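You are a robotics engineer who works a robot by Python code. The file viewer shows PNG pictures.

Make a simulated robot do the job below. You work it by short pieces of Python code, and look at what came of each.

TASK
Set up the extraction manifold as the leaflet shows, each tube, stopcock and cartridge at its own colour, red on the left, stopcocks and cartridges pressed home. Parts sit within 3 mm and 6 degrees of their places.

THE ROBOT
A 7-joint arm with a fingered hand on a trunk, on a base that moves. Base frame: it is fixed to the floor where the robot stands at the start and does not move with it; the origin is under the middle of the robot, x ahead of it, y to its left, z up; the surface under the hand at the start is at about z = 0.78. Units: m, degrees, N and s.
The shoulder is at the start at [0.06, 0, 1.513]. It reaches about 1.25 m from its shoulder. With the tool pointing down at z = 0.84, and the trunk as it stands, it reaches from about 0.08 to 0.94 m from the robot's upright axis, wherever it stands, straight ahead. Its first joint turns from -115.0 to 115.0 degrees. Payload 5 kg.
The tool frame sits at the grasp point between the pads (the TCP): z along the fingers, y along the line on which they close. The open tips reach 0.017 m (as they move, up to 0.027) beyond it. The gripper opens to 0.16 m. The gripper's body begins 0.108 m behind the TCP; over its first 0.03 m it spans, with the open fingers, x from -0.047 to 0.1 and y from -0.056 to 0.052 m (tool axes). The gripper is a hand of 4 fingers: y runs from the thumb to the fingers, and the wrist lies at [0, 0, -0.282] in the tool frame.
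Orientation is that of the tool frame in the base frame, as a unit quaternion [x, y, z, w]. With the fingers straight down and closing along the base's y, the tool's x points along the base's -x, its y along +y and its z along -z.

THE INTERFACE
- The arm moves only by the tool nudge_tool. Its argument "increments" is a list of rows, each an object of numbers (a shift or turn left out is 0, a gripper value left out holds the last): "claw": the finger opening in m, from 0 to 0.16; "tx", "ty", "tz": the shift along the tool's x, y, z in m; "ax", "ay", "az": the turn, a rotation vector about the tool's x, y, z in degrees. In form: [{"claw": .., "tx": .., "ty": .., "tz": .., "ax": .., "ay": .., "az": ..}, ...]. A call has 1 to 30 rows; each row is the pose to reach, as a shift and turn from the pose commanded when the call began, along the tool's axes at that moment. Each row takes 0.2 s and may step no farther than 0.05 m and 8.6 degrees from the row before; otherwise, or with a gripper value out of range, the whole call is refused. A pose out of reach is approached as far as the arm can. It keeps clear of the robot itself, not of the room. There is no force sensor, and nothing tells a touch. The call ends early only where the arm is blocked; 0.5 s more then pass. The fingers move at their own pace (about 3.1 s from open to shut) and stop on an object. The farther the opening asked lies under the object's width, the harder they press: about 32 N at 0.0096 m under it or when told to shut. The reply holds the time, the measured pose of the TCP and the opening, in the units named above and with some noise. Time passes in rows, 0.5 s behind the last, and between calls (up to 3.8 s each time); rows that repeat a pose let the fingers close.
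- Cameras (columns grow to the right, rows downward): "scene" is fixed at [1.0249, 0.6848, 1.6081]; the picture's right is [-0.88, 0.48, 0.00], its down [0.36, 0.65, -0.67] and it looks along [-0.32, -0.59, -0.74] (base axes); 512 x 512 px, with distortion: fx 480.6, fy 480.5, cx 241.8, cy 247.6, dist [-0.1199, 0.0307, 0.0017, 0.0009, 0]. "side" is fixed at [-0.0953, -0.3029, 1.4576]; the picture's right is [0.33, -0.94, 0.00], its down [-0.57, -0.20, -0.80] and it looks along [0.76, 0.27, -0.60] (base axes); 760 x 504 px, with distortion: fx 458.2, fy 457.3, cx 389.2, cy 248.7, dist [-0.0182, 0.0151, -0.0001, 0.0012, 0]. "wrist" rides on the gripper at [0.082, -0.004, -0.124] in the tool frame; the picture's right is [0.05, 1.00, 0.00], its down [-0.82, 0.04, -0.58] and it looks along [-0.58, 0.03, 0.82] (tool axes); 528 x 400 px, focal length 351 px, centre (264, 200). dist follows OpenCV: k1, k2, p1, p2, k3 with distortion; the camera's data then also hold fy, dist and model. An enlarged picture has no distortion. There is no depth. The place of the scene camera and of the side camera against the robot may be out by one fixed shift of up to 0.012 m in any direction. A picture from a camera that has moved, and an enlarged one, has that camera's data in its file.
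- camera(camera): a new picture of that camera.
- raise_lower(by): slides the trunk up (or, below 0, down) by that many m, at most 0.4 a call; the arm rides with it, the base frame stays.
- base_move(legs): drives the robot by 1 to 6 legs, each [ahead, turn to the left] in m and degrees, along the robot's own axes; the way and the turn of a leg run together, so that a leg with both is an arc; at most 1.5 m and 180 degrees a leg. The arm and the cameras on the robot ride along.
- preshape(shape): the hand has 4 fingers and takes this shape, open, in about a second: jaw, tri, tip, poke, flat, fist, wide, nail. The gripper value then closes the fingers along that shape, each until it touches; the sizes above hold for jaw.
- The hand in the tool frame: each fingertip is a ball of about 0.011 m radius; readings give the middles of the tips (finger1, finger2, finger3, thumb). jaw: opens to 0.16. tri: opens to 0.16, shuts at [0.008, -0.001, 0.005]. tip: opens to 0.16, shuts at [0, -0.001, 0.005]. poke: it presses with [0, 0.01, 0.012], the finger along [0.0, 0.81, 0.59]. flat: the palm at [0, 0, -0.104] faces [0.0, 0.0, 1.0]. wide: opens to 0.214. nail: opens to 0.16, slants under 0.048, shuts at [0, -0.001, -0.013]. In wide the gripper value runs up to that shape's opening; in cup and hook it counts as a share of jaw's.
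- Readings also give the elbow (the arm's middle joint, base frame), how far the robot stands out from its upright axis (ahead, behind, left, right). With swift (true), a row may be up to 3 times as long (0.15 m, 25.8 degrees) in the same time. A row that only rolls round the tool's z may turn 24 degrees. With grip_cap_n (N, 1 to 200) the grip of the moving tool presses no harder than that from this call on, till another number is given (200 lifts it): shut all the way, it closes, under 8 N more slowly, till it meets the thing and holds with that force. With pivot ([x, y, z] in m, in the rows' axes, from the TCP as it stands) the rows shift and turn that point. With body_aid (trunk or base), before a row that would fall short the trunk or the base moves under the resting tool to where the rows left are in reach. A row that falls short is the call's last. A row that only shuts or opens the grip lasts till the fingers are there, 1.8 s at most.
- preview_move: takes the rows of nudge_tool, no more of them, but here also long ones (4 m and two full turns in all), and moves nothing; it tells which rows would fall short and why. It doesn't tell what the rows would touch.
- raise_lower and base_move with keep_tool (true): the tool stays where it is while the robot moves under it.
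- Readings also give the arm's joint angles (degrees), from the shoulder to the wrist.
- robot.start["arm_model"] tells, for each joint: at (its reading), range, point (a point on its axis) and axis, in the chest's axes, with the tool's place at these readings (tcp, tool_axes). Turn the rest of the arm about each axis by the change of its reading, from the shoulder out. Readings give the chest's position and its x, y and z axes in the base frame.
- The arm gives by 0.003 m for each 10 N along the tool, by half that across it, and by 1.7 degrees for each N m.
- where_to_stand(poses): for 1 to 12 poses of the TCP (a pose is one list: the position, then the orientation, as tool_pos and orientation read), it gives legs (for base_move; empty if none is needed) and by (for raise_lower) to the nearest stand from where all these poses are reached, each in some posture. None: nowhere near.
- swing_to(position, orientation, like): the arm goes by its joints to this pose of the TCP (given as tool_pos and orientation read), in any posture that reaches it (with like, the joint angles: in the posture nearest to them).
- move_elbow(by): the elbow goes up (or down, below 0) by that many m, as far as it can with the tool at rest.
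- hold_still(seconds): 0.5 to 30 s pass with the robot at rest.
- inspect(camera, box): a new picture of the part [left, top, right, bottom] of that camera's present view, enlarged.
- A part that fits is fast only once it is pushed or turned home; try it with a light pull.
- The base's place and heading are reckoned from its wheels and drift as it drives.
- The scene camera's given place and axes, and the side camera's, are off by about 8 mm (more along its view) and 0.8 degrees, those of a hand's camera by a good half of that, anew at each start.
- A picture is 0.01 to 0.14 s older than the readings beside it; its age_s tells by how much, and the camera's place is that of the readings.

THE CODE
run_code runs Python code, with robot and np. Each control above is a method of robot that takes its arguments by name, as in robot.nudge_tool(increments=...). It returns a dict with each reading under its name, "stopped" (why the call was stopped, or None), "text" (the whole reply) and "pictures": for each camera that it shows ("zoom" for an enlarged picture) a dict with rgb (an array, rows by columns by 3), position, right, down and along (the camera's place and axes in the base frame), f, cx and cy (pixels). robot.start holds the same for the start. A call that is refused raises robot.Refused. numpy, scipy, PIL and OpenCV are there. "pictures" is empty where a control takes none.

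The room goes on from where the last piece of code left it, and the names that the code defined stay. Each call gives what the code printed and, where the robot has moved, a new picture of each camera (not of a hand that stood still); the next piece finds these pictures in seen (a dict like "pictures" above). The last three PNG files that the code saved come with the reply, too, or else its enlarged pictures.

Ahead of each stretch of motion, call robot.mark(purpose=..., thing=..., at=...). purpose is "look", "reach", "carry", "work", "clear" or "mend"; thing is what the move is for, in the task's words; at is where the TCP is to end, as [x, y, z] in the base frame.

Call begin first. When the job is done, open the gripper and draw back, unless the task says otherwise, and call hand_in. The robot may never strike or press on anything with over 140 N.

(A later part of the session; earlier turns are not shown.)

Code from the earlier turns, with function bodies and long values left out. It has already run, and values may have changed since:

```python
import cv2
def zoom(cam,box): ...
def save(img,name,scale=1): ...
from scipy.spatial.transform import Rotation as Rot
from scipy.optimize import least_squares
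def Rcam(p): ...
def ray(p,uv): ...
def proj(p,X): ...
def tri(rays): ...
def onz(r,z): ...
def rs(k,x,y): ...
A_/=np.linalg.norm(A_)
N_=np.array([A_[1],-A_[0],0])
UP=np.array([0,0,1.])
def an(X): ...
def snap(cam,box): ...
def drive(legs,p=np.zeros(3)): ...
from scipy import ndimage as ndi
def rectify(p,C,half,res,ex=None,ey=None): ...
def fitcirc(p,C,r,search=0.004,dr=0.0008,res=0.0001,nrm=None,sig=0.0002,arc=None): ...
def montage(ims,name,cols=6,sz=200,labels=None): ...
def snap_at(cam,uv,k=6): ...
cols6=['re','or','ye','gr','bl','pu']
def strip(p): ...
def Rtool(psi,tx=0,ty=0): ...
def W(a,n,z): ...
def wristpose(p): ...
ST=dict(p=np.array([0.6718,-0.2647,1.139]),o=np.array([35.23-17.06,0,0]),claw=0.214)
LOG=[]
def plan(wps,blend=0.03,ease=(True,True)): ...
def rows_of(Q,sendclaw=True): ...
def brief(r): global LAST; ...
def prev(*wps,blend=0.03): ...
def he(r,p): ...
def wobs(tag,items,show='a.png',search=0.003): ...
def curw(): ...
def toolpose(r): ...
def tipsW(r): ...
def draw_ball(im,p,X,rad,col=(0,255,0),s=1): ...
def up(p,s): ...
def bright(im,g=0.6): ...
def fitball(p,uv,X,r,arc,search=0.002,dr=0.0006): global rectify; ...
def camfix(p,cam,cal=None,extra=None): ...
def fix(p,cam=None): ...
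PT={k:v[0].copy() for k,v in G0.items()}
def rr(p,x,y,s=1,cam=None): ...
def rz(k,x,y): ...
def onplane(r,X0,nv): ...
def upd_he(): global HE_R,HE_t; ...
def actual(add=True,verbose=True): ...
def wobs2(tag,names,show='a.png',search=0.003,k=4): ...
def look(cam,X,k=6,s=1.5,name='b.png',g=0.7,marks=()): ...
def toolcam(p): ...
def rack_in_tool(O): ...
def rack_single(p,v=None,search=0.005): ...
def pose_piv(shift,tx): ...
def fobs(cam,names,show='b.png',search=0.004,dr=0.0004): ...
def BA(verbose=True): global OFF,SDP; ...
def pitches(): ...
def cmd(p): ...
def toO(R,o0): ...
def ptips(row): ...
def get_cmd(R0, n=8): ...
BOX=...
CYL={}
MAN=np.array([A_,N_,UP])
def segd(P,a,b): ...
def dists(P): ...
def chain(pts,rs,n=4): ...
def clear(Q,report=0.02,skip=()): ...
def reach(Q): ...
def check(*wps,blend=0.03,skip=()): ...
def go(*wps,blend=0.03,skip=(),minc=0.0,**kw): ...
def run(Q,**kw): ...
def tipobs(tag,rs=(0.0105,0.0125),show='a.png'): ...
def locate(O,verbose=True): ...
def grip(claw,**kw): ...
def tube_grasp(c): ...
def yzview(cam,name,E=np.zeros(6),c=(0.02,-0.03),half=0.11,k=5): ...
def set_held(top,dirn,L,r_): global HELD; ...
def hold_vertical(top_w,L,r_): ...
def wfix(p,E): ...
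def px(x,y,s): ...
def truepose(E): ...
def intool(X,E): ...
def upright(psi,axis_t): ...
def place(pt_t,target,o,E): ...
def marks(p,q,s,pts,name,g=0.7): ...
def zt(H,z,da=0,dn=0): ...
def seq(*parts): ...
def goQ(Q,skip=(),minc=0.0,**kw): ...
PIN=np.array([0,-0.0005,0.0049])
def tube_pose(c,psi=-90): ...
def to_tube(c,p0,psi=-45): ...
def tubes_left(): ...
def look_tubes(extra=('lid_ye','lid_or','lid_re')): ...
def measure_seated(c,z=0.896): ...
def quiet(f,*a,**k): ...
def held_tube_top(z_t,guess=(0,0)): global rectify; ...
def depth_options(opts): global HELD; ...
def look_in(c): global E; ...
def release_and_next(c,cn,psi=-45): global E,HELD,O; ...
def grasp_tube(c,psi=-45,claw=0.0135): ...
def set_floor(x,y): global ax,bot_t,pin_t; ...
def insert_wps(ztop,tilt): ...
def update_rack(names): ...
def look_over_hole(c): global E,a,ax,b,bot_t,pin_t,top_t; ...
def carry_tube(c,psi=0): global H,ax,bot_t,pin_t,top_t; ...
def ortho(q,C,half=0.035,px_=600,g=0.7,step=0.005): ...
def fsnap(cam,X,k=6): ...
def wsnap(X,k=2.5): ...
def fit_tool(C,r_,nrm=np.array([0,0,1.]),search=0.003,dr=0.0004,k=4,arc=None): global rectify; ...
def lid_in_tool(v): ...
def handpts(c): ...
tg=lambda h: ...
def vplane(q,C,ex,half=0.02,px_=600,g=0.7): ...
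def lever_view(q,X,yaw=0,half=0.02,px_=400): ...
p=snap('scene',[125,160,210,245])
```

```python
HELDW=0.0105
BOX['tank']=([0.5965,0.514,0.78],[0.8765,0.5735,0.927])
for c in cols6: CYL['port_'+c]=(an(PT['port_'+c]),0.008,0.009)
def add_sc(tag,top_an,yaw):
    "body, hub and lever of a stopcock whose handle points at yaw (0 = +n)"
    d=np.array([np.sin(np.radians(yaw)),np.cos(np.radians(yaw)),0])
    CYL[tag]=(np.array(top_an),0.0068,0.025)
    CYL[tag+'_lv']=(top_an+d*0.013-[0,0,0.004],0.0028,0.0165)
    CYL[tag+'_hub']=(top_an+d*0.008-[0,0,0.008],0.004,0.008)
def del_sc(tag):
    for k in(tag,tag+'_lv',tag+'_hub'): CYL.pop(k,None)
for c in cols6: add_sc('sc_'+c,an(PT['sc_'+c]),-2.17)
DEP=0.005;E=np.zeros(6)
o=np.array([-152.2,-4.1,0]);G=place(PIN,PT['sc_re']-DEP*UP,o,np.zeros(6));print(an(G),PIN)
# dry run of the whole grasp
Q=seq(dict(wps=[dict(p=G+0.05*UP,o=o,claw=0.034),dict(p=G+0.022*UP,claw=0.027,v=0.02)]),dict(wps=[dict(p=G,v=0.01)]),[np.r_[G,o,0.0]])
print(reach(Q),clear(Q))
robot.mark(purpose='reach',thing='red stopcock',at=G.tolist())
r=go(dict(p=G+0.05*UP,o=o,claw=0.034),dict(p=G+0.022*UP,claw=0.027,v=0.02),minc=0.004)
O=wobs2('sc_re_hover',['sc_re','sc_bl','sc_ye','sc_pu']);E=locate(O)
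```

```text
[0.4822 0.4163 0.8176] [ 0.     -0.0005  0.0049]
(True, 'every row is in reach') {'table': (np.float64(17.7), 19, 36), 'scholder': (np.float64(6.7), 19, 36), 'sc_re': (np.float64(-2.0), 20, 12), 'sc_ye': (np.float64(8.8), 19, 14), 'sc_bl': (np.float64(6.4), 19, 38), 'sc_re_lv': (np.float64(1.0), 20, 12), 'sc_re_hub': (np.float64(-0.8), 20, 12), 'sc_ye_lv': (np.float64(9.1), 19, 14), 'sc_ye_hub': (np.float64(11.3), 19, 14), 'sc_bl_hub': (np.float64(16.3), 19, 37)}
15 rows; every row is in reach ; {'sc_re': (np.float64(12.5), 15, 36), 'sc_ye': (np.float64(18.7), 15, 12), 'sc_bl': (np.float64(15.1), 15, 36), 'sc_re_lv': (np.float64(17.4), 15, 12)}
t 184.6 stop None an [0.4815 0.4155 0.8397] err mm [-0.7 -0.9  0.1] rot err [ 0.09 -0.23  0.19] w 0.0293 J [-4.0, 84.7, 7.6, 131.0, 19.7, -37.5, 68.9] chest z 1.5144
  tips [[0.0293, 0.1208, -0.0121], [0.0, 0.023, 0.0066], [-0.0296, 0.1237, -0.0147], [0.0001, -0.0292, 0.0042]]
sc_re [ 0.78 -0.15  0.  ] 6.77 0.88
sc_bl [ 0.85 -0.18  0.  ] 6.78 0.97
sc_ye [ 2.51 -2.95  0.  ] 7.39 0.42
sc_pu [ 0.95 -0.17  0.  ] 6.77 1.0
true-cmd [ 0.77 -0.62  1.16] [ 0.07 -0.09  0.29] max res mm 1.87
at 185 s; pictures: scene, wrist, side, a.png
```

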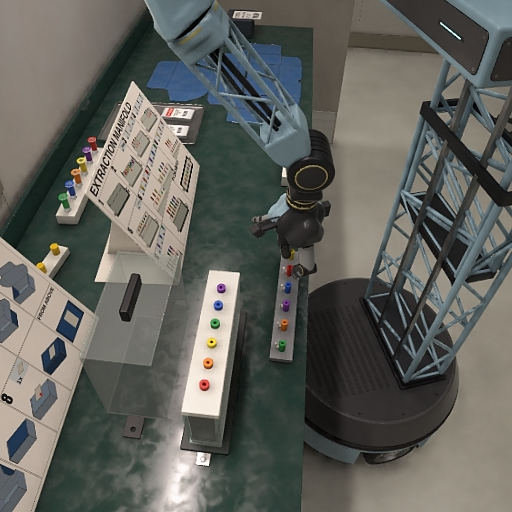

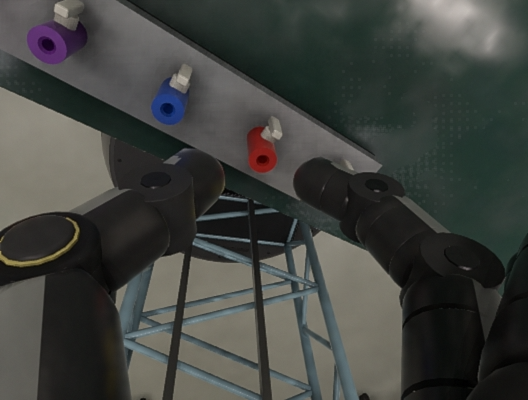

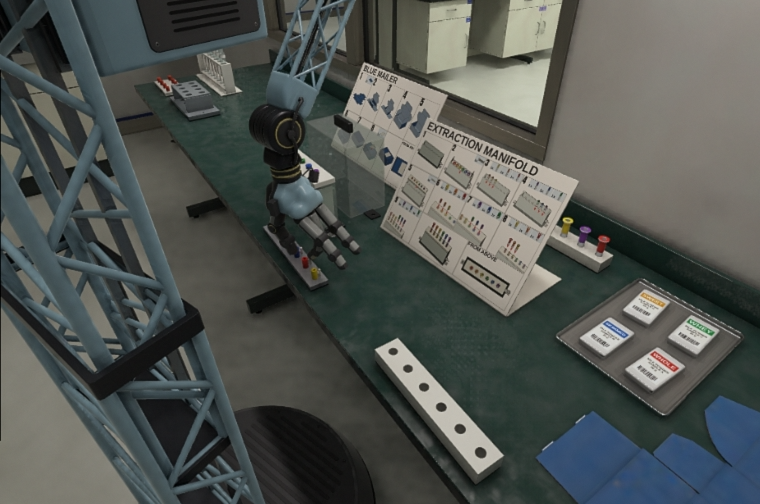

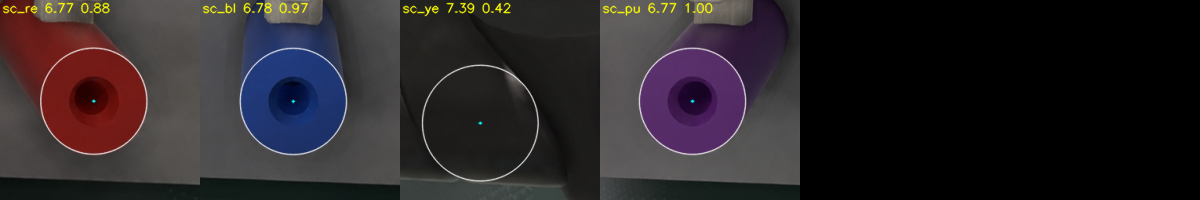

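```python
good=lambda O,th=0.7:[o_ for o_ in O if o_['inl']>th]
E=locate(good(O))
G=place(PIN,PT['sc_re']-DEP*UP,o,E);print(an(G-ST['p']))
Q=seq(dict(wps=[dict(p=G,v=0.012,claw=0.023)]),[np.r_[G,o,0.0]])
r=goQ(Q,skip=('sc_re','sc_re_hub'),grip_cap_n=8)
O=wobs2('sc_re_grip',['sc_re','sc_bl','sc_pu'])
save(bright(snap_at('wrist',proj(wfix(curw(),E),PT['sc_re'])[0],k=3)['rgb']),'b.png',2)
look('side',PT['sc_re'],name='c.png');
```

```text
true-cmd [ 0.88 -1.14  0.65] [ 0.08 -0.11  0.16] max res mm 0.04
[-0.0009  0.0011 -0.0226]
4 rows; every row is in reach ; {'table': (17.2, 3.0, 36.0), 'scholder': (6.2, 3.0, 36.0), 'sc_ye': (9.3, 3.0, 14.0), 'sc_bl': (7.0, 3.0, 39.0), 'sc_re_lv': (1.4, 4.0, 12.0), 'sc_ye_lv': (9.0, 3.0, 15.0), 'sc_ye_hub': (11.4, 3.0, 14.0), 'sc_bl_hub': (16.7, 3.0, 37.0)}
t 187.1 stop None an [0.4813 0.4172 0.8166] err mm [-0.  -0.3 -0.3] rot err [-0.01 -0.17  0.2 ] w 0.0096 J [-4.0, 86.4, 7.2, 129.2, 19.1, -37.4, 69.1] chest z 1.5056
  tips [[0.03, 0.1119, -0.0047], [0.0001, 0.0143, 0.0056], [-0.0303, 0.1115, -0.0041], [-0.0001, -0.0164, 0.0036]]
sc_re [-1.6  -0.07  0.  ] 6.92 0.68
sc_bl [-0.11 -0.21  0.  ] 6.84 0.92
sc_pu [ 0.4 -0.2  0. ] 6.83 0.58
at 187 s; pictures: scene, wrist, side, a.png, b.png, c.png
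```

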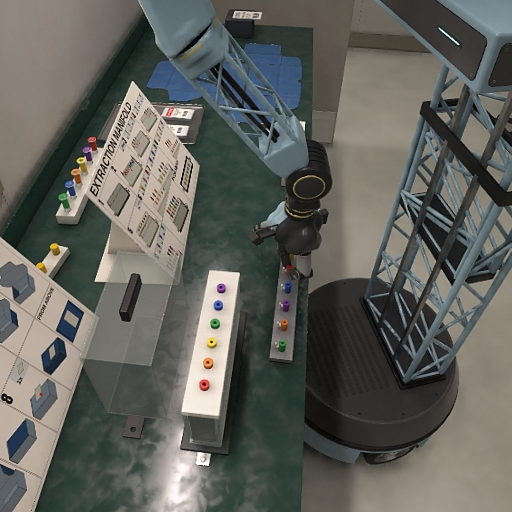

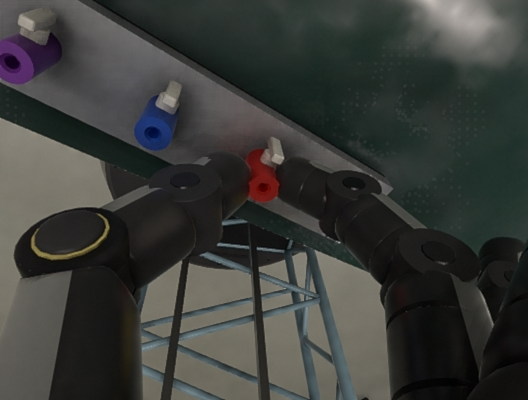

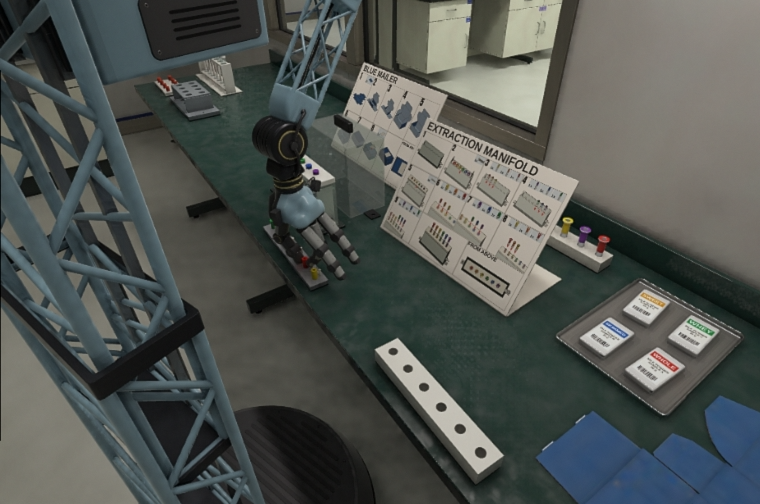

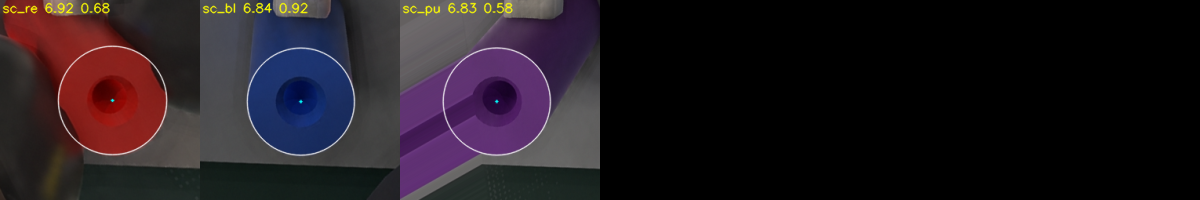

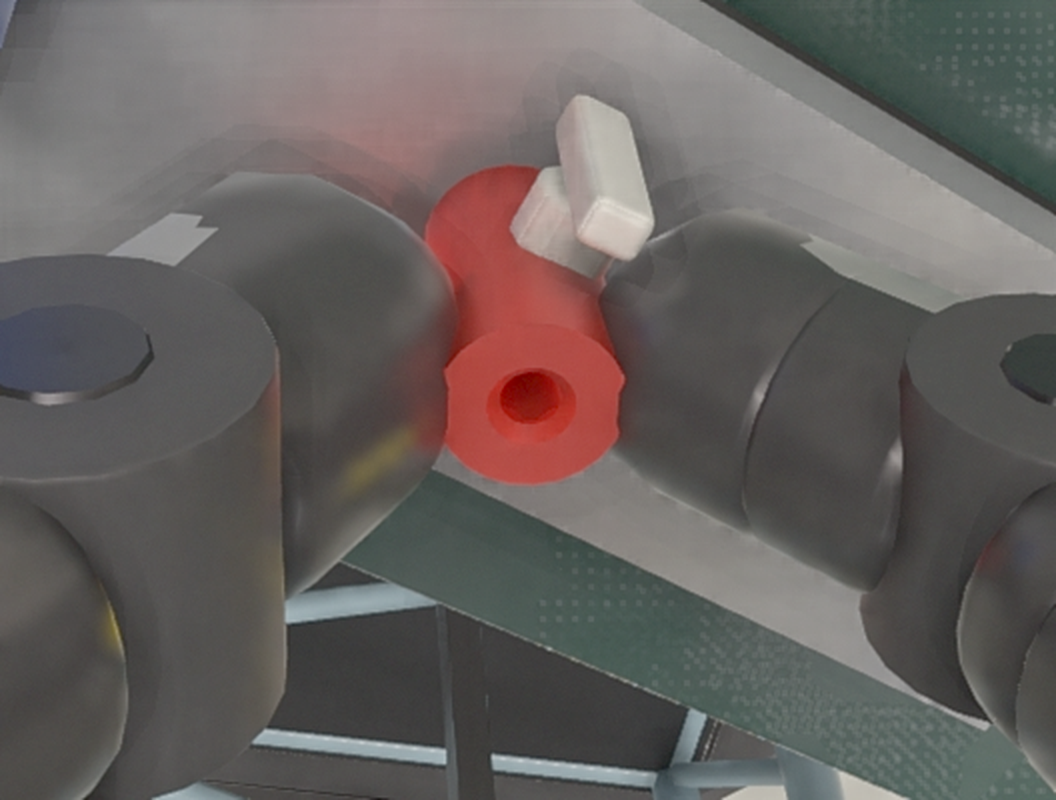

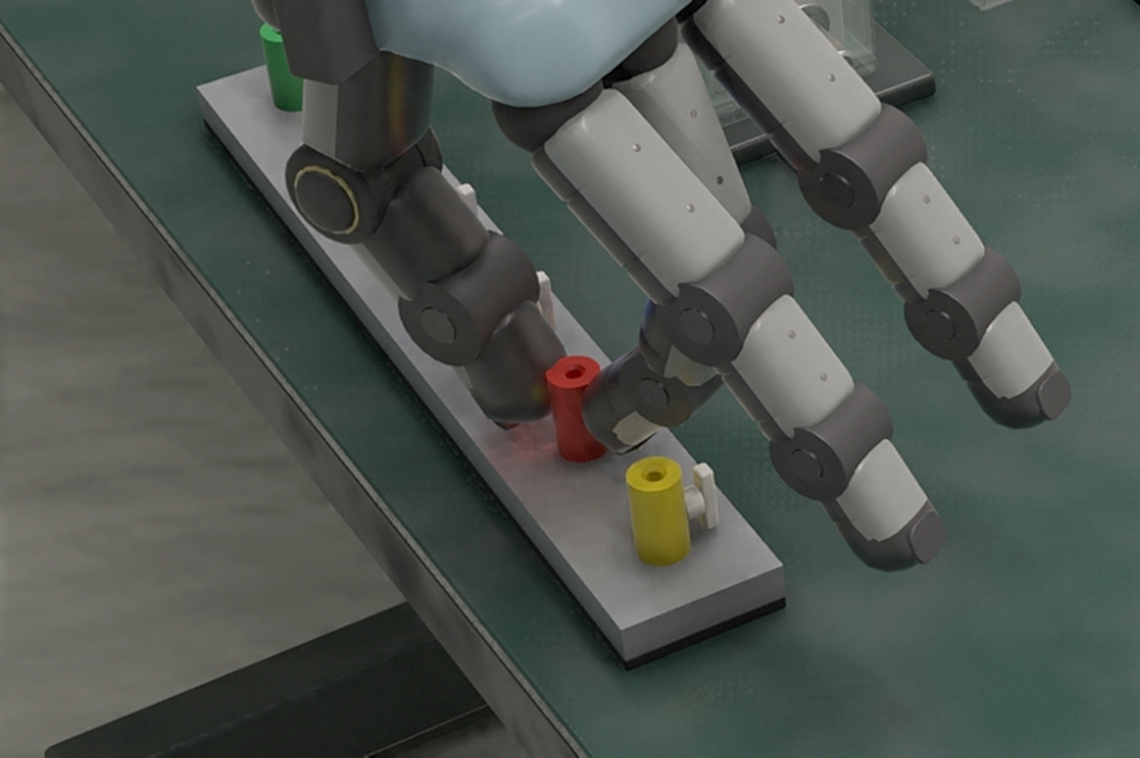

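```python
del_sc('sc_re');AX0=Rtool(*o).T@(-UP);TOP0=PIN-DEP*AX0
set_held(TOP0,AX0,0.035,0.007)
o2=np.array([29.4,-4.1,0]);H=place(TOP0,PT['port_re']+(0.0243+0.018)*UP,o2,np.zeros(6))
G=ST['p'].copy()
wps=[dict(p=G+0.016*UP,v=0.008,b=0.002),dict(p=G+0.07*UP,v=0.03,o=[-145,-4.1,0]),dict(p=W(0.60,0.44,0.975),o=[-85,-4.1,0],b=0.06),dict(p=H+W(-0.03,-0.02,0.02),o=[15,-4.1,0],b=0.03),dict(p=H,o=o2,v=0.02)]
Q=plan(wps);print(len(Q),reach(Q),clear(Q))
```

```text
26 (False, 'would fall short: row 26 (row 26: joint 7 at its end (1 is at the shoulder); short by 0.001 m and 59.0 degrees; another posture of the arm reaches the last pose; with body_aid the robot looks for a place from which the rows are in reach)') {'table': (np.float64(-3.6), 1, 61), 'scholder': (np.float64(-13.3), 1, 61), 'tank': (np.float64(11.1), 26, 61), 'sc_ye': (np.float64(10.9), 1, 15), 'sc_bl': (np.float64(10.0), 1, 39), 'port_re': (np.float64(2.4), 26, 61), 'port_or': (np.float64(18.5), 25, 61), 'port_pu': (np.float64(19.0), 11, 24), 'sc_ye_lv': (np.float64(11.9), 1, 15), 'sc_ye_hub': (np.float64(14.6), 1, 15), 'sc_bl_hub': (np.float64(19.5), 1, 38)}
at 187 s; pictures: scene, wrist, side
```

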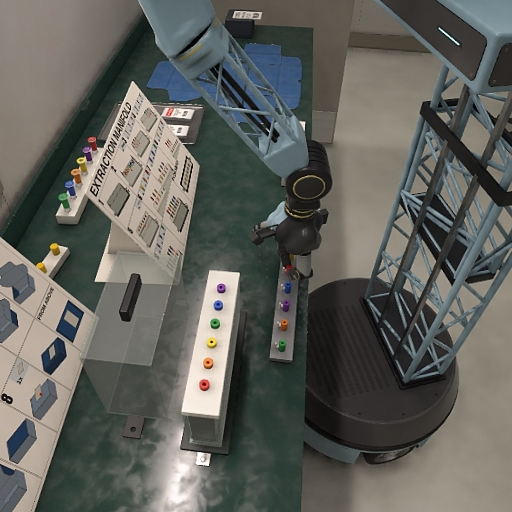

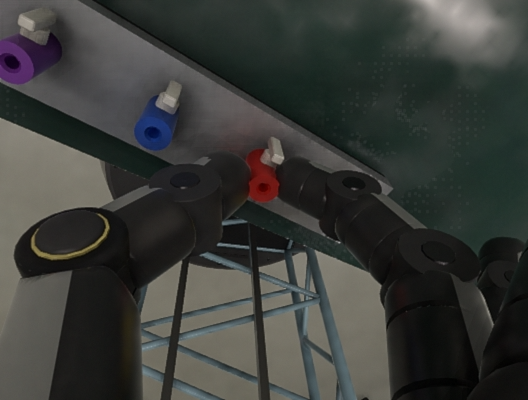

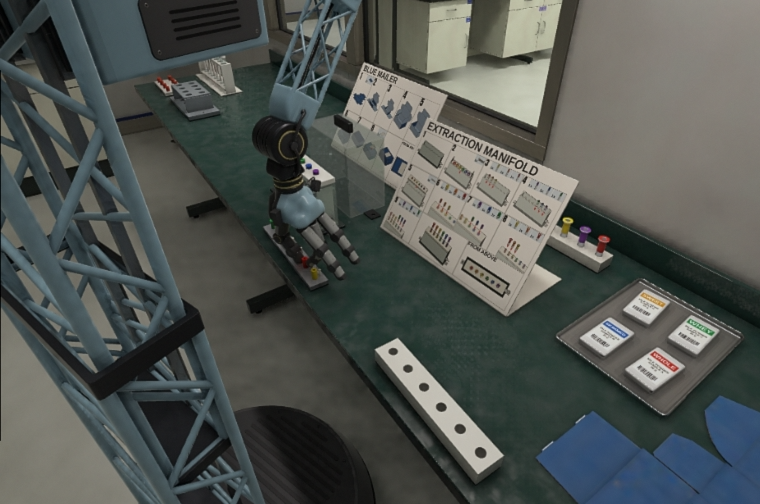

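```python
def rows_of(Q,sendclaw=True):
    R=Rtool(*ST['o']);rows=[];prev=np.zeros(3)
    for q in Q:
        t=R.T@(q[:3]-ST['p']);a=Rot.from_matrix(R.T@Rtool(*q[3:6])).as_rotvec(degrees=True);m=np.linalg.norm(a)
        if m>90:
            b=a*(1-360/m)
            if np.linalg.norm(b-prev)<np.linalg.norm(a-prev): a=b
        prev=a
        row=dict(tx=t[0],ty=t[1],tz=t[2],ax=a[0],ay=a[1],az=a[2])
        if sendclaw: row['claw']=q[6]
        rows.append({k:round(float(v),6) for k,v in row.items()})
    return rows
print(rows_of(Q,False)[-2:]);print(reach(Q));print([j['range'] for j in robot.start['arm_model']['joints']] if 'joints' in robot.start['arm_model'] else robot.start['arm_model'])
print(np.round(np.c_[Q[:,:3]@MAN.T,Q[:,3]],3))
```

```text
[{'tx': 0.26817, 'ty': -0.234705, 'tz': -0.183028, 'ax': 0.0, 'ay': 12.737552, 'az': -177.698008}, {'tx': 0.275752, 'ty': -0.239156, 'tz': -0.178548, 'ax': 0.0, 'ay': 12.983936, 'az': -181.135246}]
(True, 'every row is in reach')
{'at': [40.13, 43.24, 3.78, 119.39, -8.61, 17.62, -119.16], 'range': [[-112.0, 112.0], [-18.0, 155.0], [-147.0, 147.0], [2.0, 147.0], [-164.0, 164.0], [-115.0, 115.0], [-172.0, 172.0]], 'point': [[0.0599, 0.0001, -0.0999], [0.0599, 0.0001, 0.0001], [0.1383, -0.066, 0.1092], [0.3472, -0.2383, 0.3343], [0.4186, -0.2855, 0.2067], [0.5014, -0.3318, -0.092], [0.5014, -0.3318, -0.162]], 'axis': [[0.0001, -0.0001, -1.0], [0.6445, 0.7646, 0.0], [0.5237, -0.4414, 0.7286], [0.6063, 0.7939, 0.0451], [0.2643, -0.1477, -0.953], [0.4872, 0.8733, -0.0002], [0.0, -0.0002, -1.0]], 'slides': [False, False, False, False, False, False, False], 'tcp': [0.5014, -0.3319, -0.3737], 'tool_axes': [[-1.0, -0.0001, 0.0], [-0.0001, 1.0, -0.0002], [0.0, -0.0002, -1.0]]}
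[[   0.481    0.417    0.821 -152.2  ]
 [   0.481    0.417    0.829 -152.2  ]
 [   0.481    0.417    0.847 -150.308]
 [   0.484    0.418    0.877 -145.105]
 [   0.498    0.421    0.898 -136.916]
 [   0.514    0.424    0.911 -128.726]
 [   0.53     0.427    0.923 -120.537]
 [   0.546    0.43     0.935 -112.347]
 [   0.562    0.433    0.947 -104.157]
 [   0.578    0.437    0.956  -95.968]
 [   0.595    0.441    0.965  -87.778]
 [   0.611    0.446    0.971  -79.589]
 [   0.628    0.452    0.976  -71.399]
 [   0.644    0.458    0.98   -63.209]
 [   0.661    0.465    0.982  -55.02 ]
 [   0.677    0.472    0.984  -46.83 ]
 [   0.694    0.479    0.986  -38.641]
 [   0.71     0.486    0.988  -30.451]
 [   0.727    0.493    0.989  -22.262]
 [   0.743    0.5      0.991  -14.072]
 [   0.76     0.507    0.993   -5.882]
 [   0.777    0.514    0.995    2.307]
 [   0.793    0.521    0.995   10.497]
 [   0.81     0.53     0.992   18.686]
 [   0.825    0.539    0.983   25.954]
 [   0.832    0.544    0.978   29.4  ]]
at 187 s; pictures: scene, wrist, side
```

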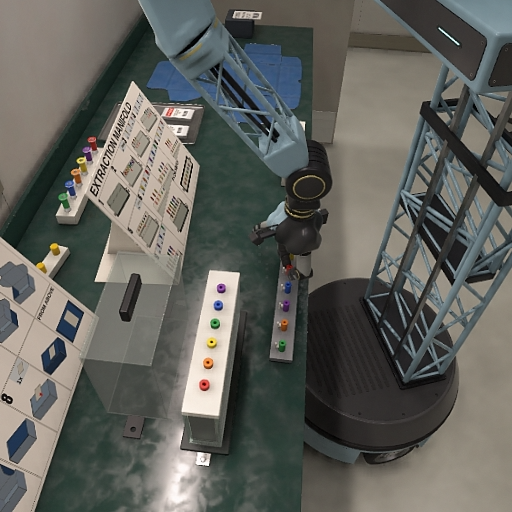

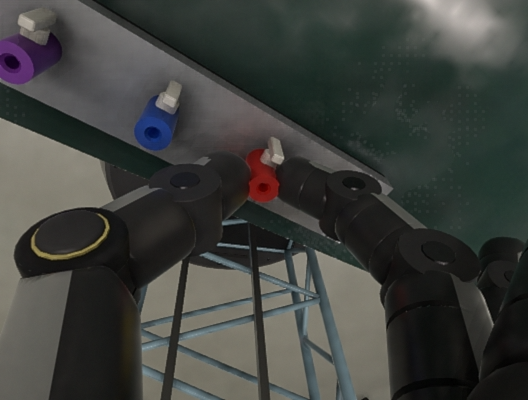

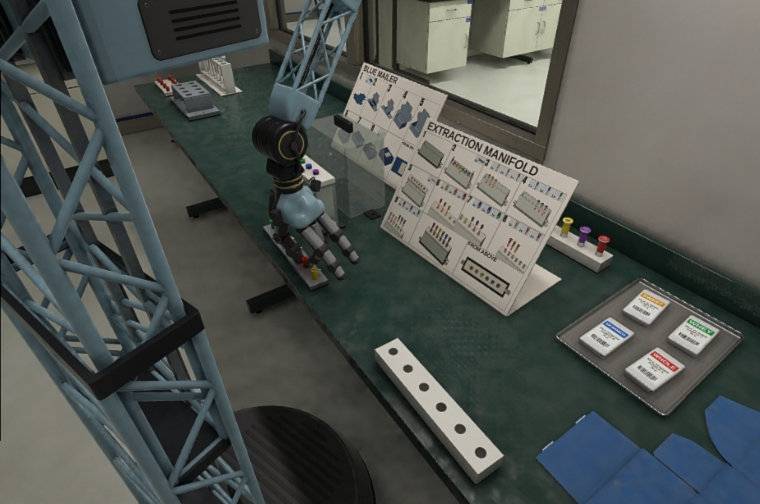

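```python
REF_bl=wsnap(PT['sc_bl']-0.01*UP,k=3);E_ref=locate([o_ for o_ in O if o_['name']=='sc_bl']);REF_bl=wfix(REF_bl,E_ref)
REF_re=toolcam(snap_at('wrist',proj(toolcam(curw()),TOP0+0.012*AX0)[0],k=3.5))
robot.mark(purpose='carry',thing='red stopcock',at=H.tolist())
r=goQ(Q,skip=('table','scholder'),minc=0.002,grip_cap_n=20)
O=wobs2('sc_re_over',['port_re','port_or','port_ye','port_gr'])
pw=snap_at('wrist',proj(toolcam(curw()),TOP0+0.022*AX0)[0],k=3);save(bright(pw['rgb']),'b.png',2)
look('side',PT['port_re']+0.02*UP,name='c.png');
```

```text
true-cmd [ 0.22 -0.16  1.45] [ 0.06 -0.13  0.19] max res mm 0.01
26 rows; every row is in reach ; {'tank': (11.1, 26.0, 61.0), 'sc_ye': (10.9, 1.0, 15.0), 'sc_bl': (10.0, 1.0, 39.0), 'port_re': (2.4, 26.0, 61.0), 'port_or': (18.5, 25.0, 61.0), 'port_pu': (19.0, 11.0, 24.0), 'sc_ye_lv': (11.9, 1.0, 15.0), 'sc_ye_hub': (14.6, 1.0, 15.0), 'sc_bl_hub': (19.5, 1.0, 38.0)}
t 193.0 stop None an [0.8308 0.5448 0.9793] err mm [-1.4  0.6  1.4] rot err [-0.22  0.31 -0.26] w 0.0087 J [-18.6, 63.8, 17.1, 106.6, -51.6, 14.4, -24.3] chest z 1.5055
  tips [[0.0297, 0.0957, 0.0044], [-0.0003, 0.0132, 0.0054], [-0.0299, 0.0947, 0.0034], [0.0006, -0.0162, 0.0042]]
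port_re [0.11 0.04 0.  ] 7.92 0.65
port_or [0.33 0.14 0.  ] 7.95 0.96
port_ye [0.73 0.3  0.  ] 7.93 0.75
port_gr [1.15 0.7  0.  ] 7.45 0.51
at 193 s; pictures: scene, wrist, side, a.png, b.png, c.png
```

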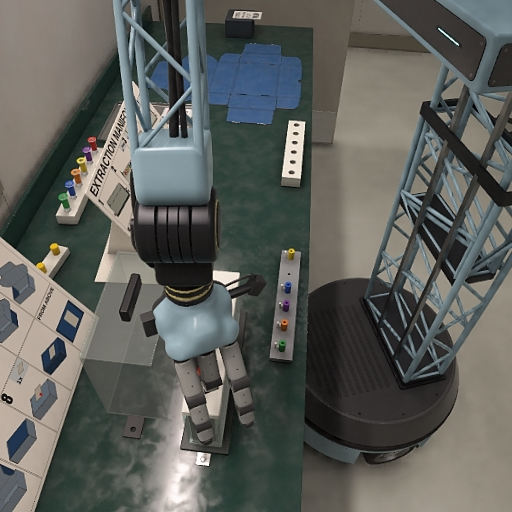

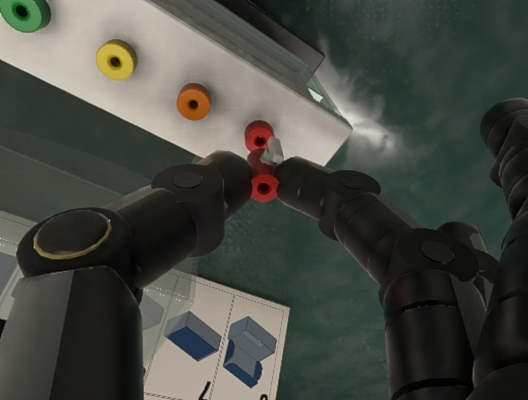

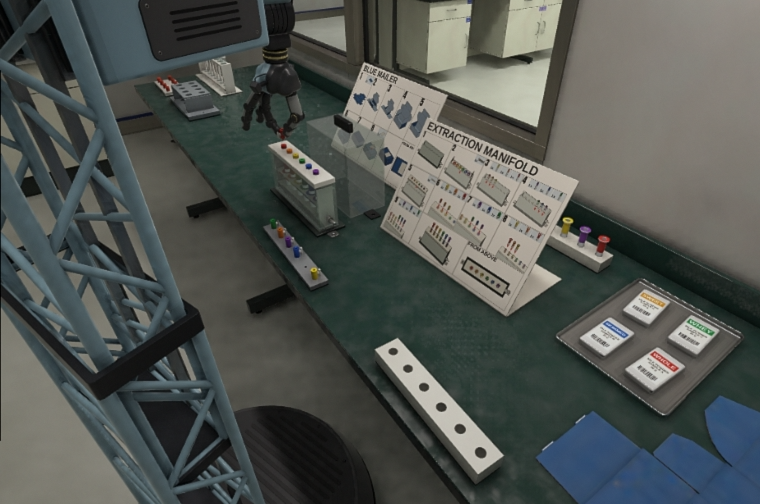

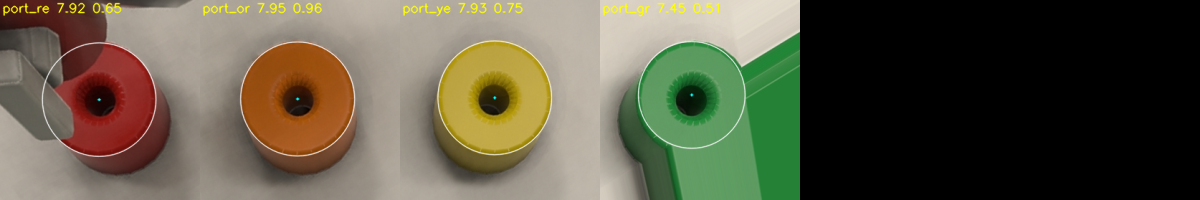

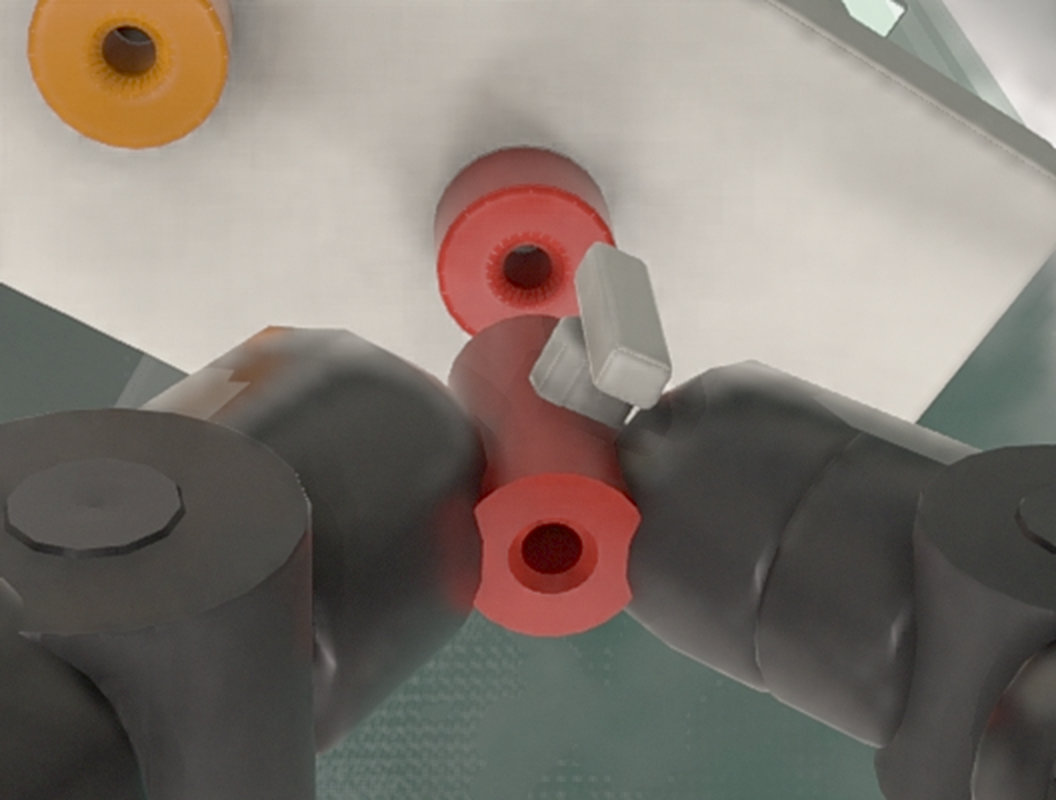

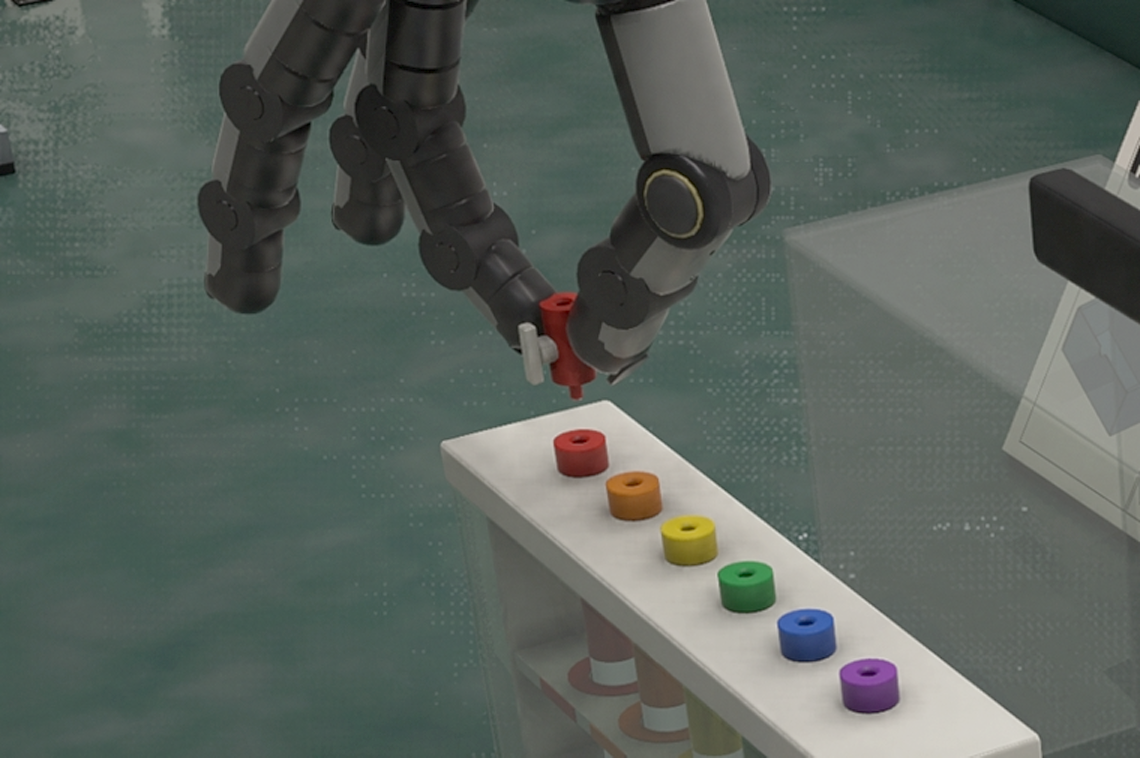

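```python
SD=dict(r=0.00675,h=0.0243,rc=0.0033,rt=0.002,lt=0.0072,u0=0.0113,u1=0.0147,v=0.00225,z0=0.004,z1=0.0205)
def PR(v):  # part axes (columns: handle dir u, v, up) from tilt about a, n (deg) and yaw of the handle from +n
    return Rot.from_rotvec(np.radians(v[3])*A_+np.radians(v[4])*N_).as_matrix()@Rot.from_euler('z',v[5],degrees=True).as_matrix()@np.array([N_,A_,UP]).T
def circ(r_,z,n=48,t0=0,t1=2*np.pi):
    t=np.linspace(t0,t1,n,endpoint=False);return np.c_[r_*np.cos(t),r_*np.sin(t),0*t+z],np.c_[-np.sin(t),np.cos(t),0*t]
def line(a,b,n=10,m=0.12):
    a=np.array(a,float);b=np.array(b,float);t=np.linspace(m,1-m,n)[:,None];return a+(b-a)*t,np.tile((b-a)/np.linalg.norm(b-a),(n,1))
def cylsil(r_,za,zb,c,n=14,rb=None):
    ph=np.arctan2(c[1],c[0]);d=np.arccos(r_/np.hypot(c[0],c[1]));rb=r_ if rb is None else rb
    return [line([r_*np.cos(ph+s*d),r_*np.sin(ph+s*d),za],[rb*np.cos(ph+s*d),rb*np.sin(ph+s*d),zb],n,0.05) for s in(-1,1)],(ph-d,ph+d)
def sc_model(c,D):
    Ed=[circ(D['r'],0,60),circ(D['rc'],0,30)]
    s,(t0,t1)=cylsil(D['r'],0,-D['h'],c,20);Ed+=s+[circ(D['r'],-D['h'],30,t0,t1)]
    s,(t0,t1)=cylsil(D['rt'],-D['h'],-D['h']-D['lt'],c,10);Ed+=s+[circ(D['rt'],-D['h']-D['lt'],8,t0,t1)]
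    lo=np.array([D['u0'],-D['v'],-D['z1']]);hi=np.array([D['u1'],D['v'],-D['z0']]);B=[lo,hi]
    vis=lambda ax,s:(c[ax]>hi[ax]) if s else (c[ax]<lo[ax])
    for ax in range(3):
        i,j=[k for k in range(3) if k!=ax]
        for si in(0,1):
            for sj in(0,1):
                a=np.zeros(3);a[i]=B[si][i];a[j]=B[sj][j];b=a.copy();a[ax]=lo[ax];b[ax]=hi[ax]
                e=line(a,b,16 if ax==2 else 4,0.1 if ax==2 else 0.3)
                Ed.append(e+((vis(i,si)!=vis(j,sj)),))
    P=np.concatenate([e[0] for e in Ed]);T=np.concatenate([e[1] for e in Ed]);ok=np.concatenate([np.full(len(e[0]),e[2] if len(e)>2 else True) for e in Ed])
    def inside(X,m):
        rad=np.hypot(X[...,0],X[...,1]);z=X[...,2]
        return (rad<D['r']-m)&(z<-m)&(z>-D['h']+m)|((X>lo+m)&(X<hi-m)).all(-1)|(np.hypot(X[...,1],z+D['h']/2)<0.0042)&(X[...,0]>0.005)&(X[...,0]<D['u0']-m)
    return P,T,ok,inside
def hand_spheres(E):
    t,R=truepose(E);h=np.array(handpts(ST['claw'])[:55]);T=np.array(LAST['fingertips'])
    return np.c_[t+h[:,:3]@R.T,h[:,3]]
def edge_obs(q,v,model,D,search,occ):
    R=PR(v);c=R.T@(q['position']-v[:3]);P,T,ok,inside=model(c,D);d=c-P;d/=np.linalg.norm(d,axis=1)[:,None]
    X=P[:,None]+d[:,None]*np.arange(0.0005,0.05,0.0005)[None,:,None];ok=ok&~inside(X,0.0002).any(1)
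    Pw=v[:3]+P@R.T;dw=d@R.T
    for s in occ:
        w=s[:3]-Pw;t=np.maximum((w*dw).sum(1),0);ok&=np.linalg.norm(w-dw*t[:,None],axis=1)>s[3]+0.0003
    uv=proj(q,Pw);tv=proj(q,Pw+1e-4*T@R.T)-uv;tv/=np.linalg.norm(tv,axis=1)[:,None]+1e-12;nv=np.c_[-tv[:,1],tv[:,0]]
    ppm=q['f']/np.linalg.norm(q['position']-v[:3]);s=np.linspace(-search,search,41)*ppm
    if 'gr' not in q:
        f=np.sqrt(q['rgb'].astype(np.float32)+4);sg=max(0.8,0.00012*ppm)
        q['gr']=[np.stack([ndi.gaussian_filter(f[...,i],sg,order=od) for i in range(3)],-1) for od in((0,1),(1,0))]
    xy=uv[:,None]+nv[:,None]*s[None,:,None];H_,W_=q['rgb'].shape[:2];ok&=(uv[:,0]>5)&(uv[:,1]>5)&(uv[:,0]<W_-5)&(uv[:,1]<H_-5)
    G=np.sqrt(sum((ndi.map_coordinates(q['gr'][0][...,i],[xy[...,1],xy[...,0]],order=1)*nv[:,:1]+ndi.map_coordinates(q['gr'][1][...,i],[xy[...,1],xy[...,0]],order=1)*nv[:,1:])**2 for i in range(3)))
    k=G.argmax(1);j=np.arange(len(k));w=G[j,k];ok&=(k>0)&(k<40)
    if ok.any(): ok&=w>0.25*np.median(w[ok])
    return dict(ok=ok,pt=xy[j,k],nv=nv,ppm=ppm,c=c)
def draw_fit(q,v,model,D,ob,half=0.024,px_=500):
    R=PR(v);P=model(R.T@(q['position']-v[:3]),D)[0];uv=proj(q,v[:3]+P@R.T);c=(uv.max(0)+uv.min(0))/2;s=px_/(2*half*ob['ppm'])
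    M=np.array([[s,0,px_/2-s*c[0]],[0,s,px_/2-s*c[1]]]);im=cv2.warpAffine(bright(q['rgb']),M,(px_,px_),flags=cv2.INTER_CUBIC)
    for u,k in zip(uv,ob['ok']):
        u=u*s+M[:,2]
        if k: cv2.circle(im,(int(u[0]*8),int(u[1]*8)),8,(0,255,255),-1,cv2.LINE_AA,3)
    return im
def fit_part(cams,v0,model,D,O=None,E0=None,free=(),prior=None,occ=(),show='a.png',half=0.024,searches=(0.0014,0.0009,0.0006,0.0005)):
    "cams: fixed-camera dicts and raw wrist pictures (cam=='wrist', pose from E). v=[top xyz,tilt a,tilt n,yaw]"
    D=dict(D);v=np.array(v0,float);Ee=np.zeros(6) if E0 is None else E0.copy();prior=np.array([.002,.002,.002,5,5,10]) if prior is None else np.array(prior)
    t0=ST['p'];R0=Rtool(*ST['o'])
    if O:
        tt,RR=wristpose(O[0]['p']);dm=np.r_[tt-t0,Rot.from_matrix(RR@R0.T).as_rotvec()];rays=[ray(toolcam(o_['p']),o_['uv']) for o_ in O];XO=[PT[o_['name']] for o_ in O]
    cam=lambda q,Ee:dict(wfix(q,Ee)) if (q['cam']=='wrist' and O) else q
    for se in searches:
        obs=[]
        for q in cams:
            qq=cam(q,Ee);obs.append(edge_obs(qq,v,model,D,se,occ));q['gr']=qq['gr']
        def res(x):
            vv=x[:6];ee=x[6:12];DD=dict(D,**dict(zip(free,x[12:])));R=PR(vv);out=[]
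            for q,ob in zip(cams,obs):
                P=model(ob['c'],DD)[0][ob['ok']];e=((proj(cam(q,ee),vv[:3]+P@R.T)-ob['pt'][ob['ok']])*ob['nv'][ob['ok']]).sum(1)/ob['ppm']
                out.append(e/(0.00015 if q['cam']=='wrist' else 0.0003))
            if O:
                Rr=Rot.from_rotvec(ee[3:]).as_matrix()@R0
                out+=[np.concatenate([np.cross(Rr.T@(X-t0-ee[:3])-o_,d) for X,(o_,d) in zip(XO,rays)])/0.00003*0.999,(ee-dm)[:3]/0.0008,(ee-dm)[3:]/0.0012,ee[3:]/0.0015]
            else: out.append(ee*1e3)
            return np.r_[np.concatenate(out),(vv-v0)/prior]
        s=least_squares(res,np.r_[v,Ee,[D[k] for k in free]],loss='soft_l1',f_scale=1,x_scale=np.r_[1e-3,1e-3,1e-3,2,2,4,[1e-3]*(6+len(free))]);v=s.x[:6];Ee=s.x[6:12];D.update(dict(zip(free,s.x[12:])))
    n=sum(ob['ok'].sum() for ob in obs);print('pts',[int(ob['ok'].sum()) for ob in obs],'med res %.2f'%np.median(np.abs(s.fun[:n])),'top',an(v[:3]),'tilt a,n / yaw',np.round(v[3:],2),{k:round(D[k]*1e3,2) for k in free})
    if show: montage([draw_fit(cam(q,Ee),v,model,D,ob,half) for q,ob in zip(cams,obs)],show,cols=len(cams),sz=500)
    return v,Ee,D
# calibrate the lever on the blue one in its holder (pose known)
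q=dict(REF_bl);q['cam']='ref';v,_,D1=fit_part([q,fsnap('side',PT['sc_bl']),fsnap('scene',PT['sc_bl'])],np.r_[PT['sc_bl'],0,0,-2.17],sc_model,dict(SD,lt=1e-5),free=('r','rc','h','u0','u1','v','z0','z1'),prior=[.0004,.0004,.0002,.05,.05,.05])
```

```text
pts [179, 167, 191] med res 0.34 top [0.5303 0.4181 0.8177] tilt a,n / yaw [ 0.02  0.01 -2.17] {'r': np.float64(6.75), 'rc': np.float64(3.1), 'h': np.float64(23.89), 'u0': np.float64(10.96), 'u1': np.float64(14.41), 'v': np.float64(2.45), 'z0': np.float64(4.39), 'z1': np.float64(21.15)}
at 193 s; pictures: a.png
```

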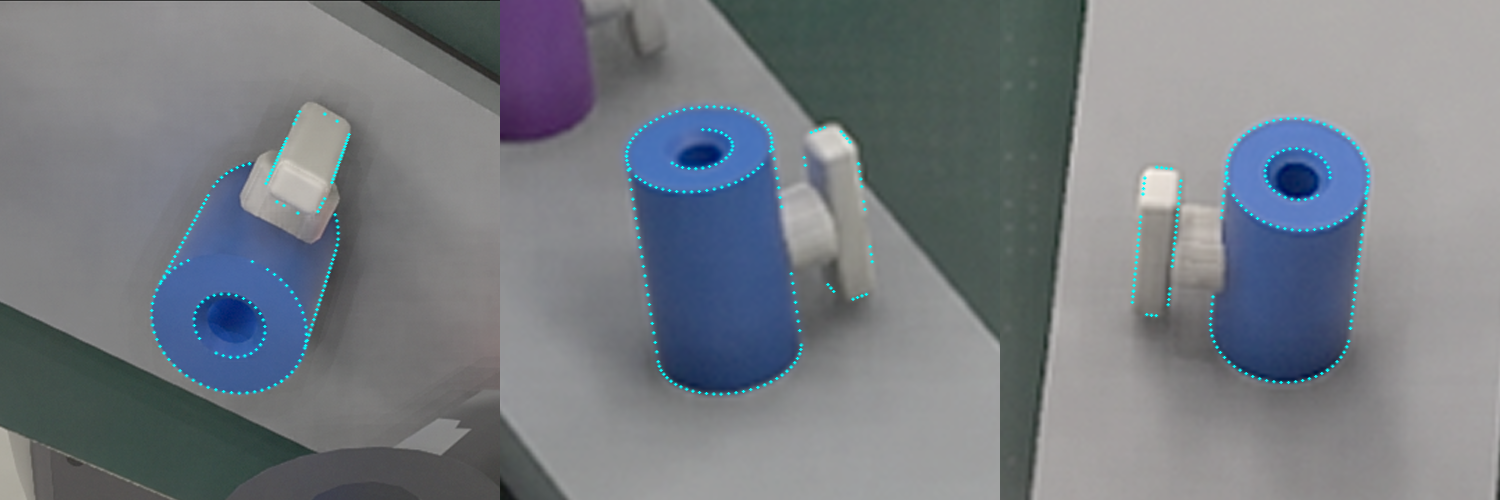

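```python
SD.update({k:D1[k] for k in('rc','u0','u1','v','z0','z1')},h=0.024)
Og=[o_ for o_ in O if o_['name'] in('port_re','port_or','port_ye')];E=locate(Og)
def held_cams(top_t,ax_t,L=0.012,k=3.5,cams=('side',)):
    pw=snap_at('wrist',proj(toolcam(curw()),top_t+L*ax_t)[0],k=k);t,R=truepose(E)
    return [pw]+[fsnap(c,t+R@(top_t+L*ax_t)) for c in cams]
t,R=truepose(E);v0=np.r_[t+R@TOP0,0,0,179.5]
cams=held_cams(TOP0,AX0)
v,E,D2=fit_part(cams,v0,sc_model,SD,O=Og,E0=E,free=('lt','rt'),occ=hand_spheres(E)[[12,13,36,37]]-[0,0,0,0.001])
print('E',np.round(an(E[:3])*1e3,2),np.round(np.degrees(an(E[3:])),2),'top in tool',intool(v[:3],E)*1e3)
tip=v[:3]-PR(v)[:,2]*(D2['h']+D2['lt']);print('tip - port',an(tip-PT['port_re'])*1e3)
```

```text
true-cmd [-1.11  0.81  1.53] [-0.26  0.23 -0.15] max res mm 0.22
pts [135, 153] med res 0.60 top [0.8313 0.5452 0.9799] tilt a,n / yaw [ -0.44   0.4  184.28] {'lt': np.float64(9.01), 'rt': np.float64(1.66)}
E [-1.18  0.78  1.88] [-0.31  0.28 -0.33] top in tool [-0.3172  0.1782 -0.105 ]
tip - port [-0.522  1.16  11.215]
at 193 s; pictures: a.png
```

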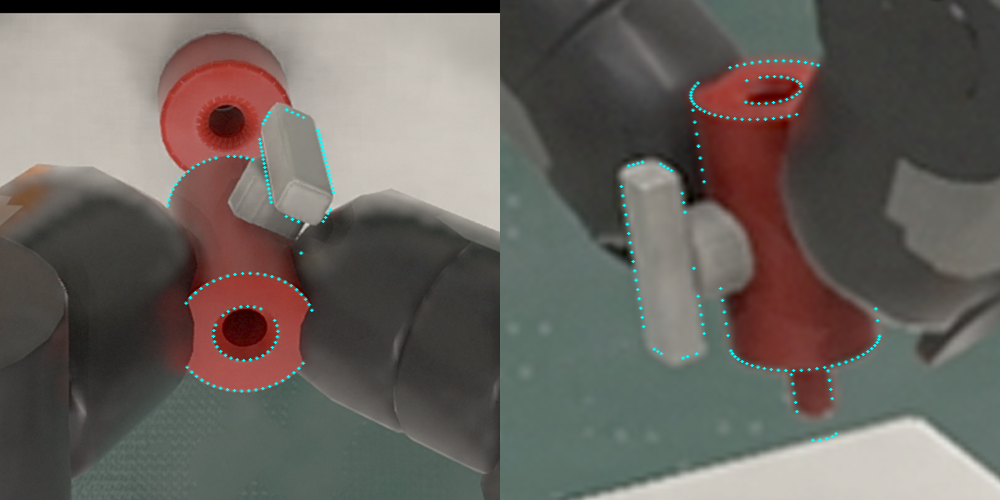

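```python
SD.update(lt=0.0066,rt=0.0018)
v,E,D2=fit_part(cams,v,sc_model,SD,O=Og,E0=E,free=('lt','rt'),occ=hand_spheres(E)[[12,13,36,37]]-[0,0,0,0.001],searches=(0.0008,0.0006,0.0005))
PD=dict(r=0.008,h=0.009,rf=0.0076,ch=0.0004,rc=0.0034,rh=0.0021,zh=0.0013)
def port_model(c,D):
    s,(t0,t1)=cylsil(D['r'],-D['ch'],-D['h'],c,10)
    Ed=[circ(D['rf'],0,40,t0,t1),circ(D['r'],-D['ch'],40,t1,t0+2*np.pi),circ(D['rh'],-D['zh'],16,t1,t0+2*np.pi),circ(D['r'],-D['h'],30,t0,t1)]+s
    P=np.concatenate([e[0] for e in Ed]);T=np.concatenate([e[1] for e in Ed])
    return P,T,np.ones(len(P),bool),lambda X,m:np.zeros(X.shape[:-1],bool)
for nm in('port_or','port_ye'):
    q=wsnap(PT[nm],k=4);q['cam']='ref'
    vv,_,D3=fit_part([q,fsnap('side',PT[nm])],np.r_[PT[nm],0,0,0],port_model,PD,free=('r','rf','rh','h'),prior=[.001,.001,.0003,.05,.05,.05],show='b.png',half=0.014,searches=(0.0008,0.0006,0.0005));print(an(vv[:3]-PT[nm])*1e3)
```

```text
pts [134, 160] med res 0.59 top [0.8313 0.5452 0.9799] tilt a,n / yaw [ -0.42   0.41 184.32] {'lt': np.float64(6.35), 'rt': np.float64(1.69)}
pts [136, 127] med res 0.32 top [0.7941 0.5441 0.9359] tilt a,n / yaw [-0.01  0.02 -0.  ] {'r': np.float64(7.89), 'rf': np.float64(8.14), 'rh': np.float64(2.19), 'h': np.float64(9.11)}
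[-0.0375  0.1045  0.2957]
pts [140, 132] med res 0.39 top [0.7559 0.5437 0.9357] tilt a,n / yaw [ 0.    0.03 -0.  ] {'r': np.float64(7.93), 'rf': np.float64(7.91), 'rh': np.float64(2.22), 'h': np.float64(8.97)}
[0.0482 0.1668 0.1146]
at 193 s; pictures: a.png, b.png
```

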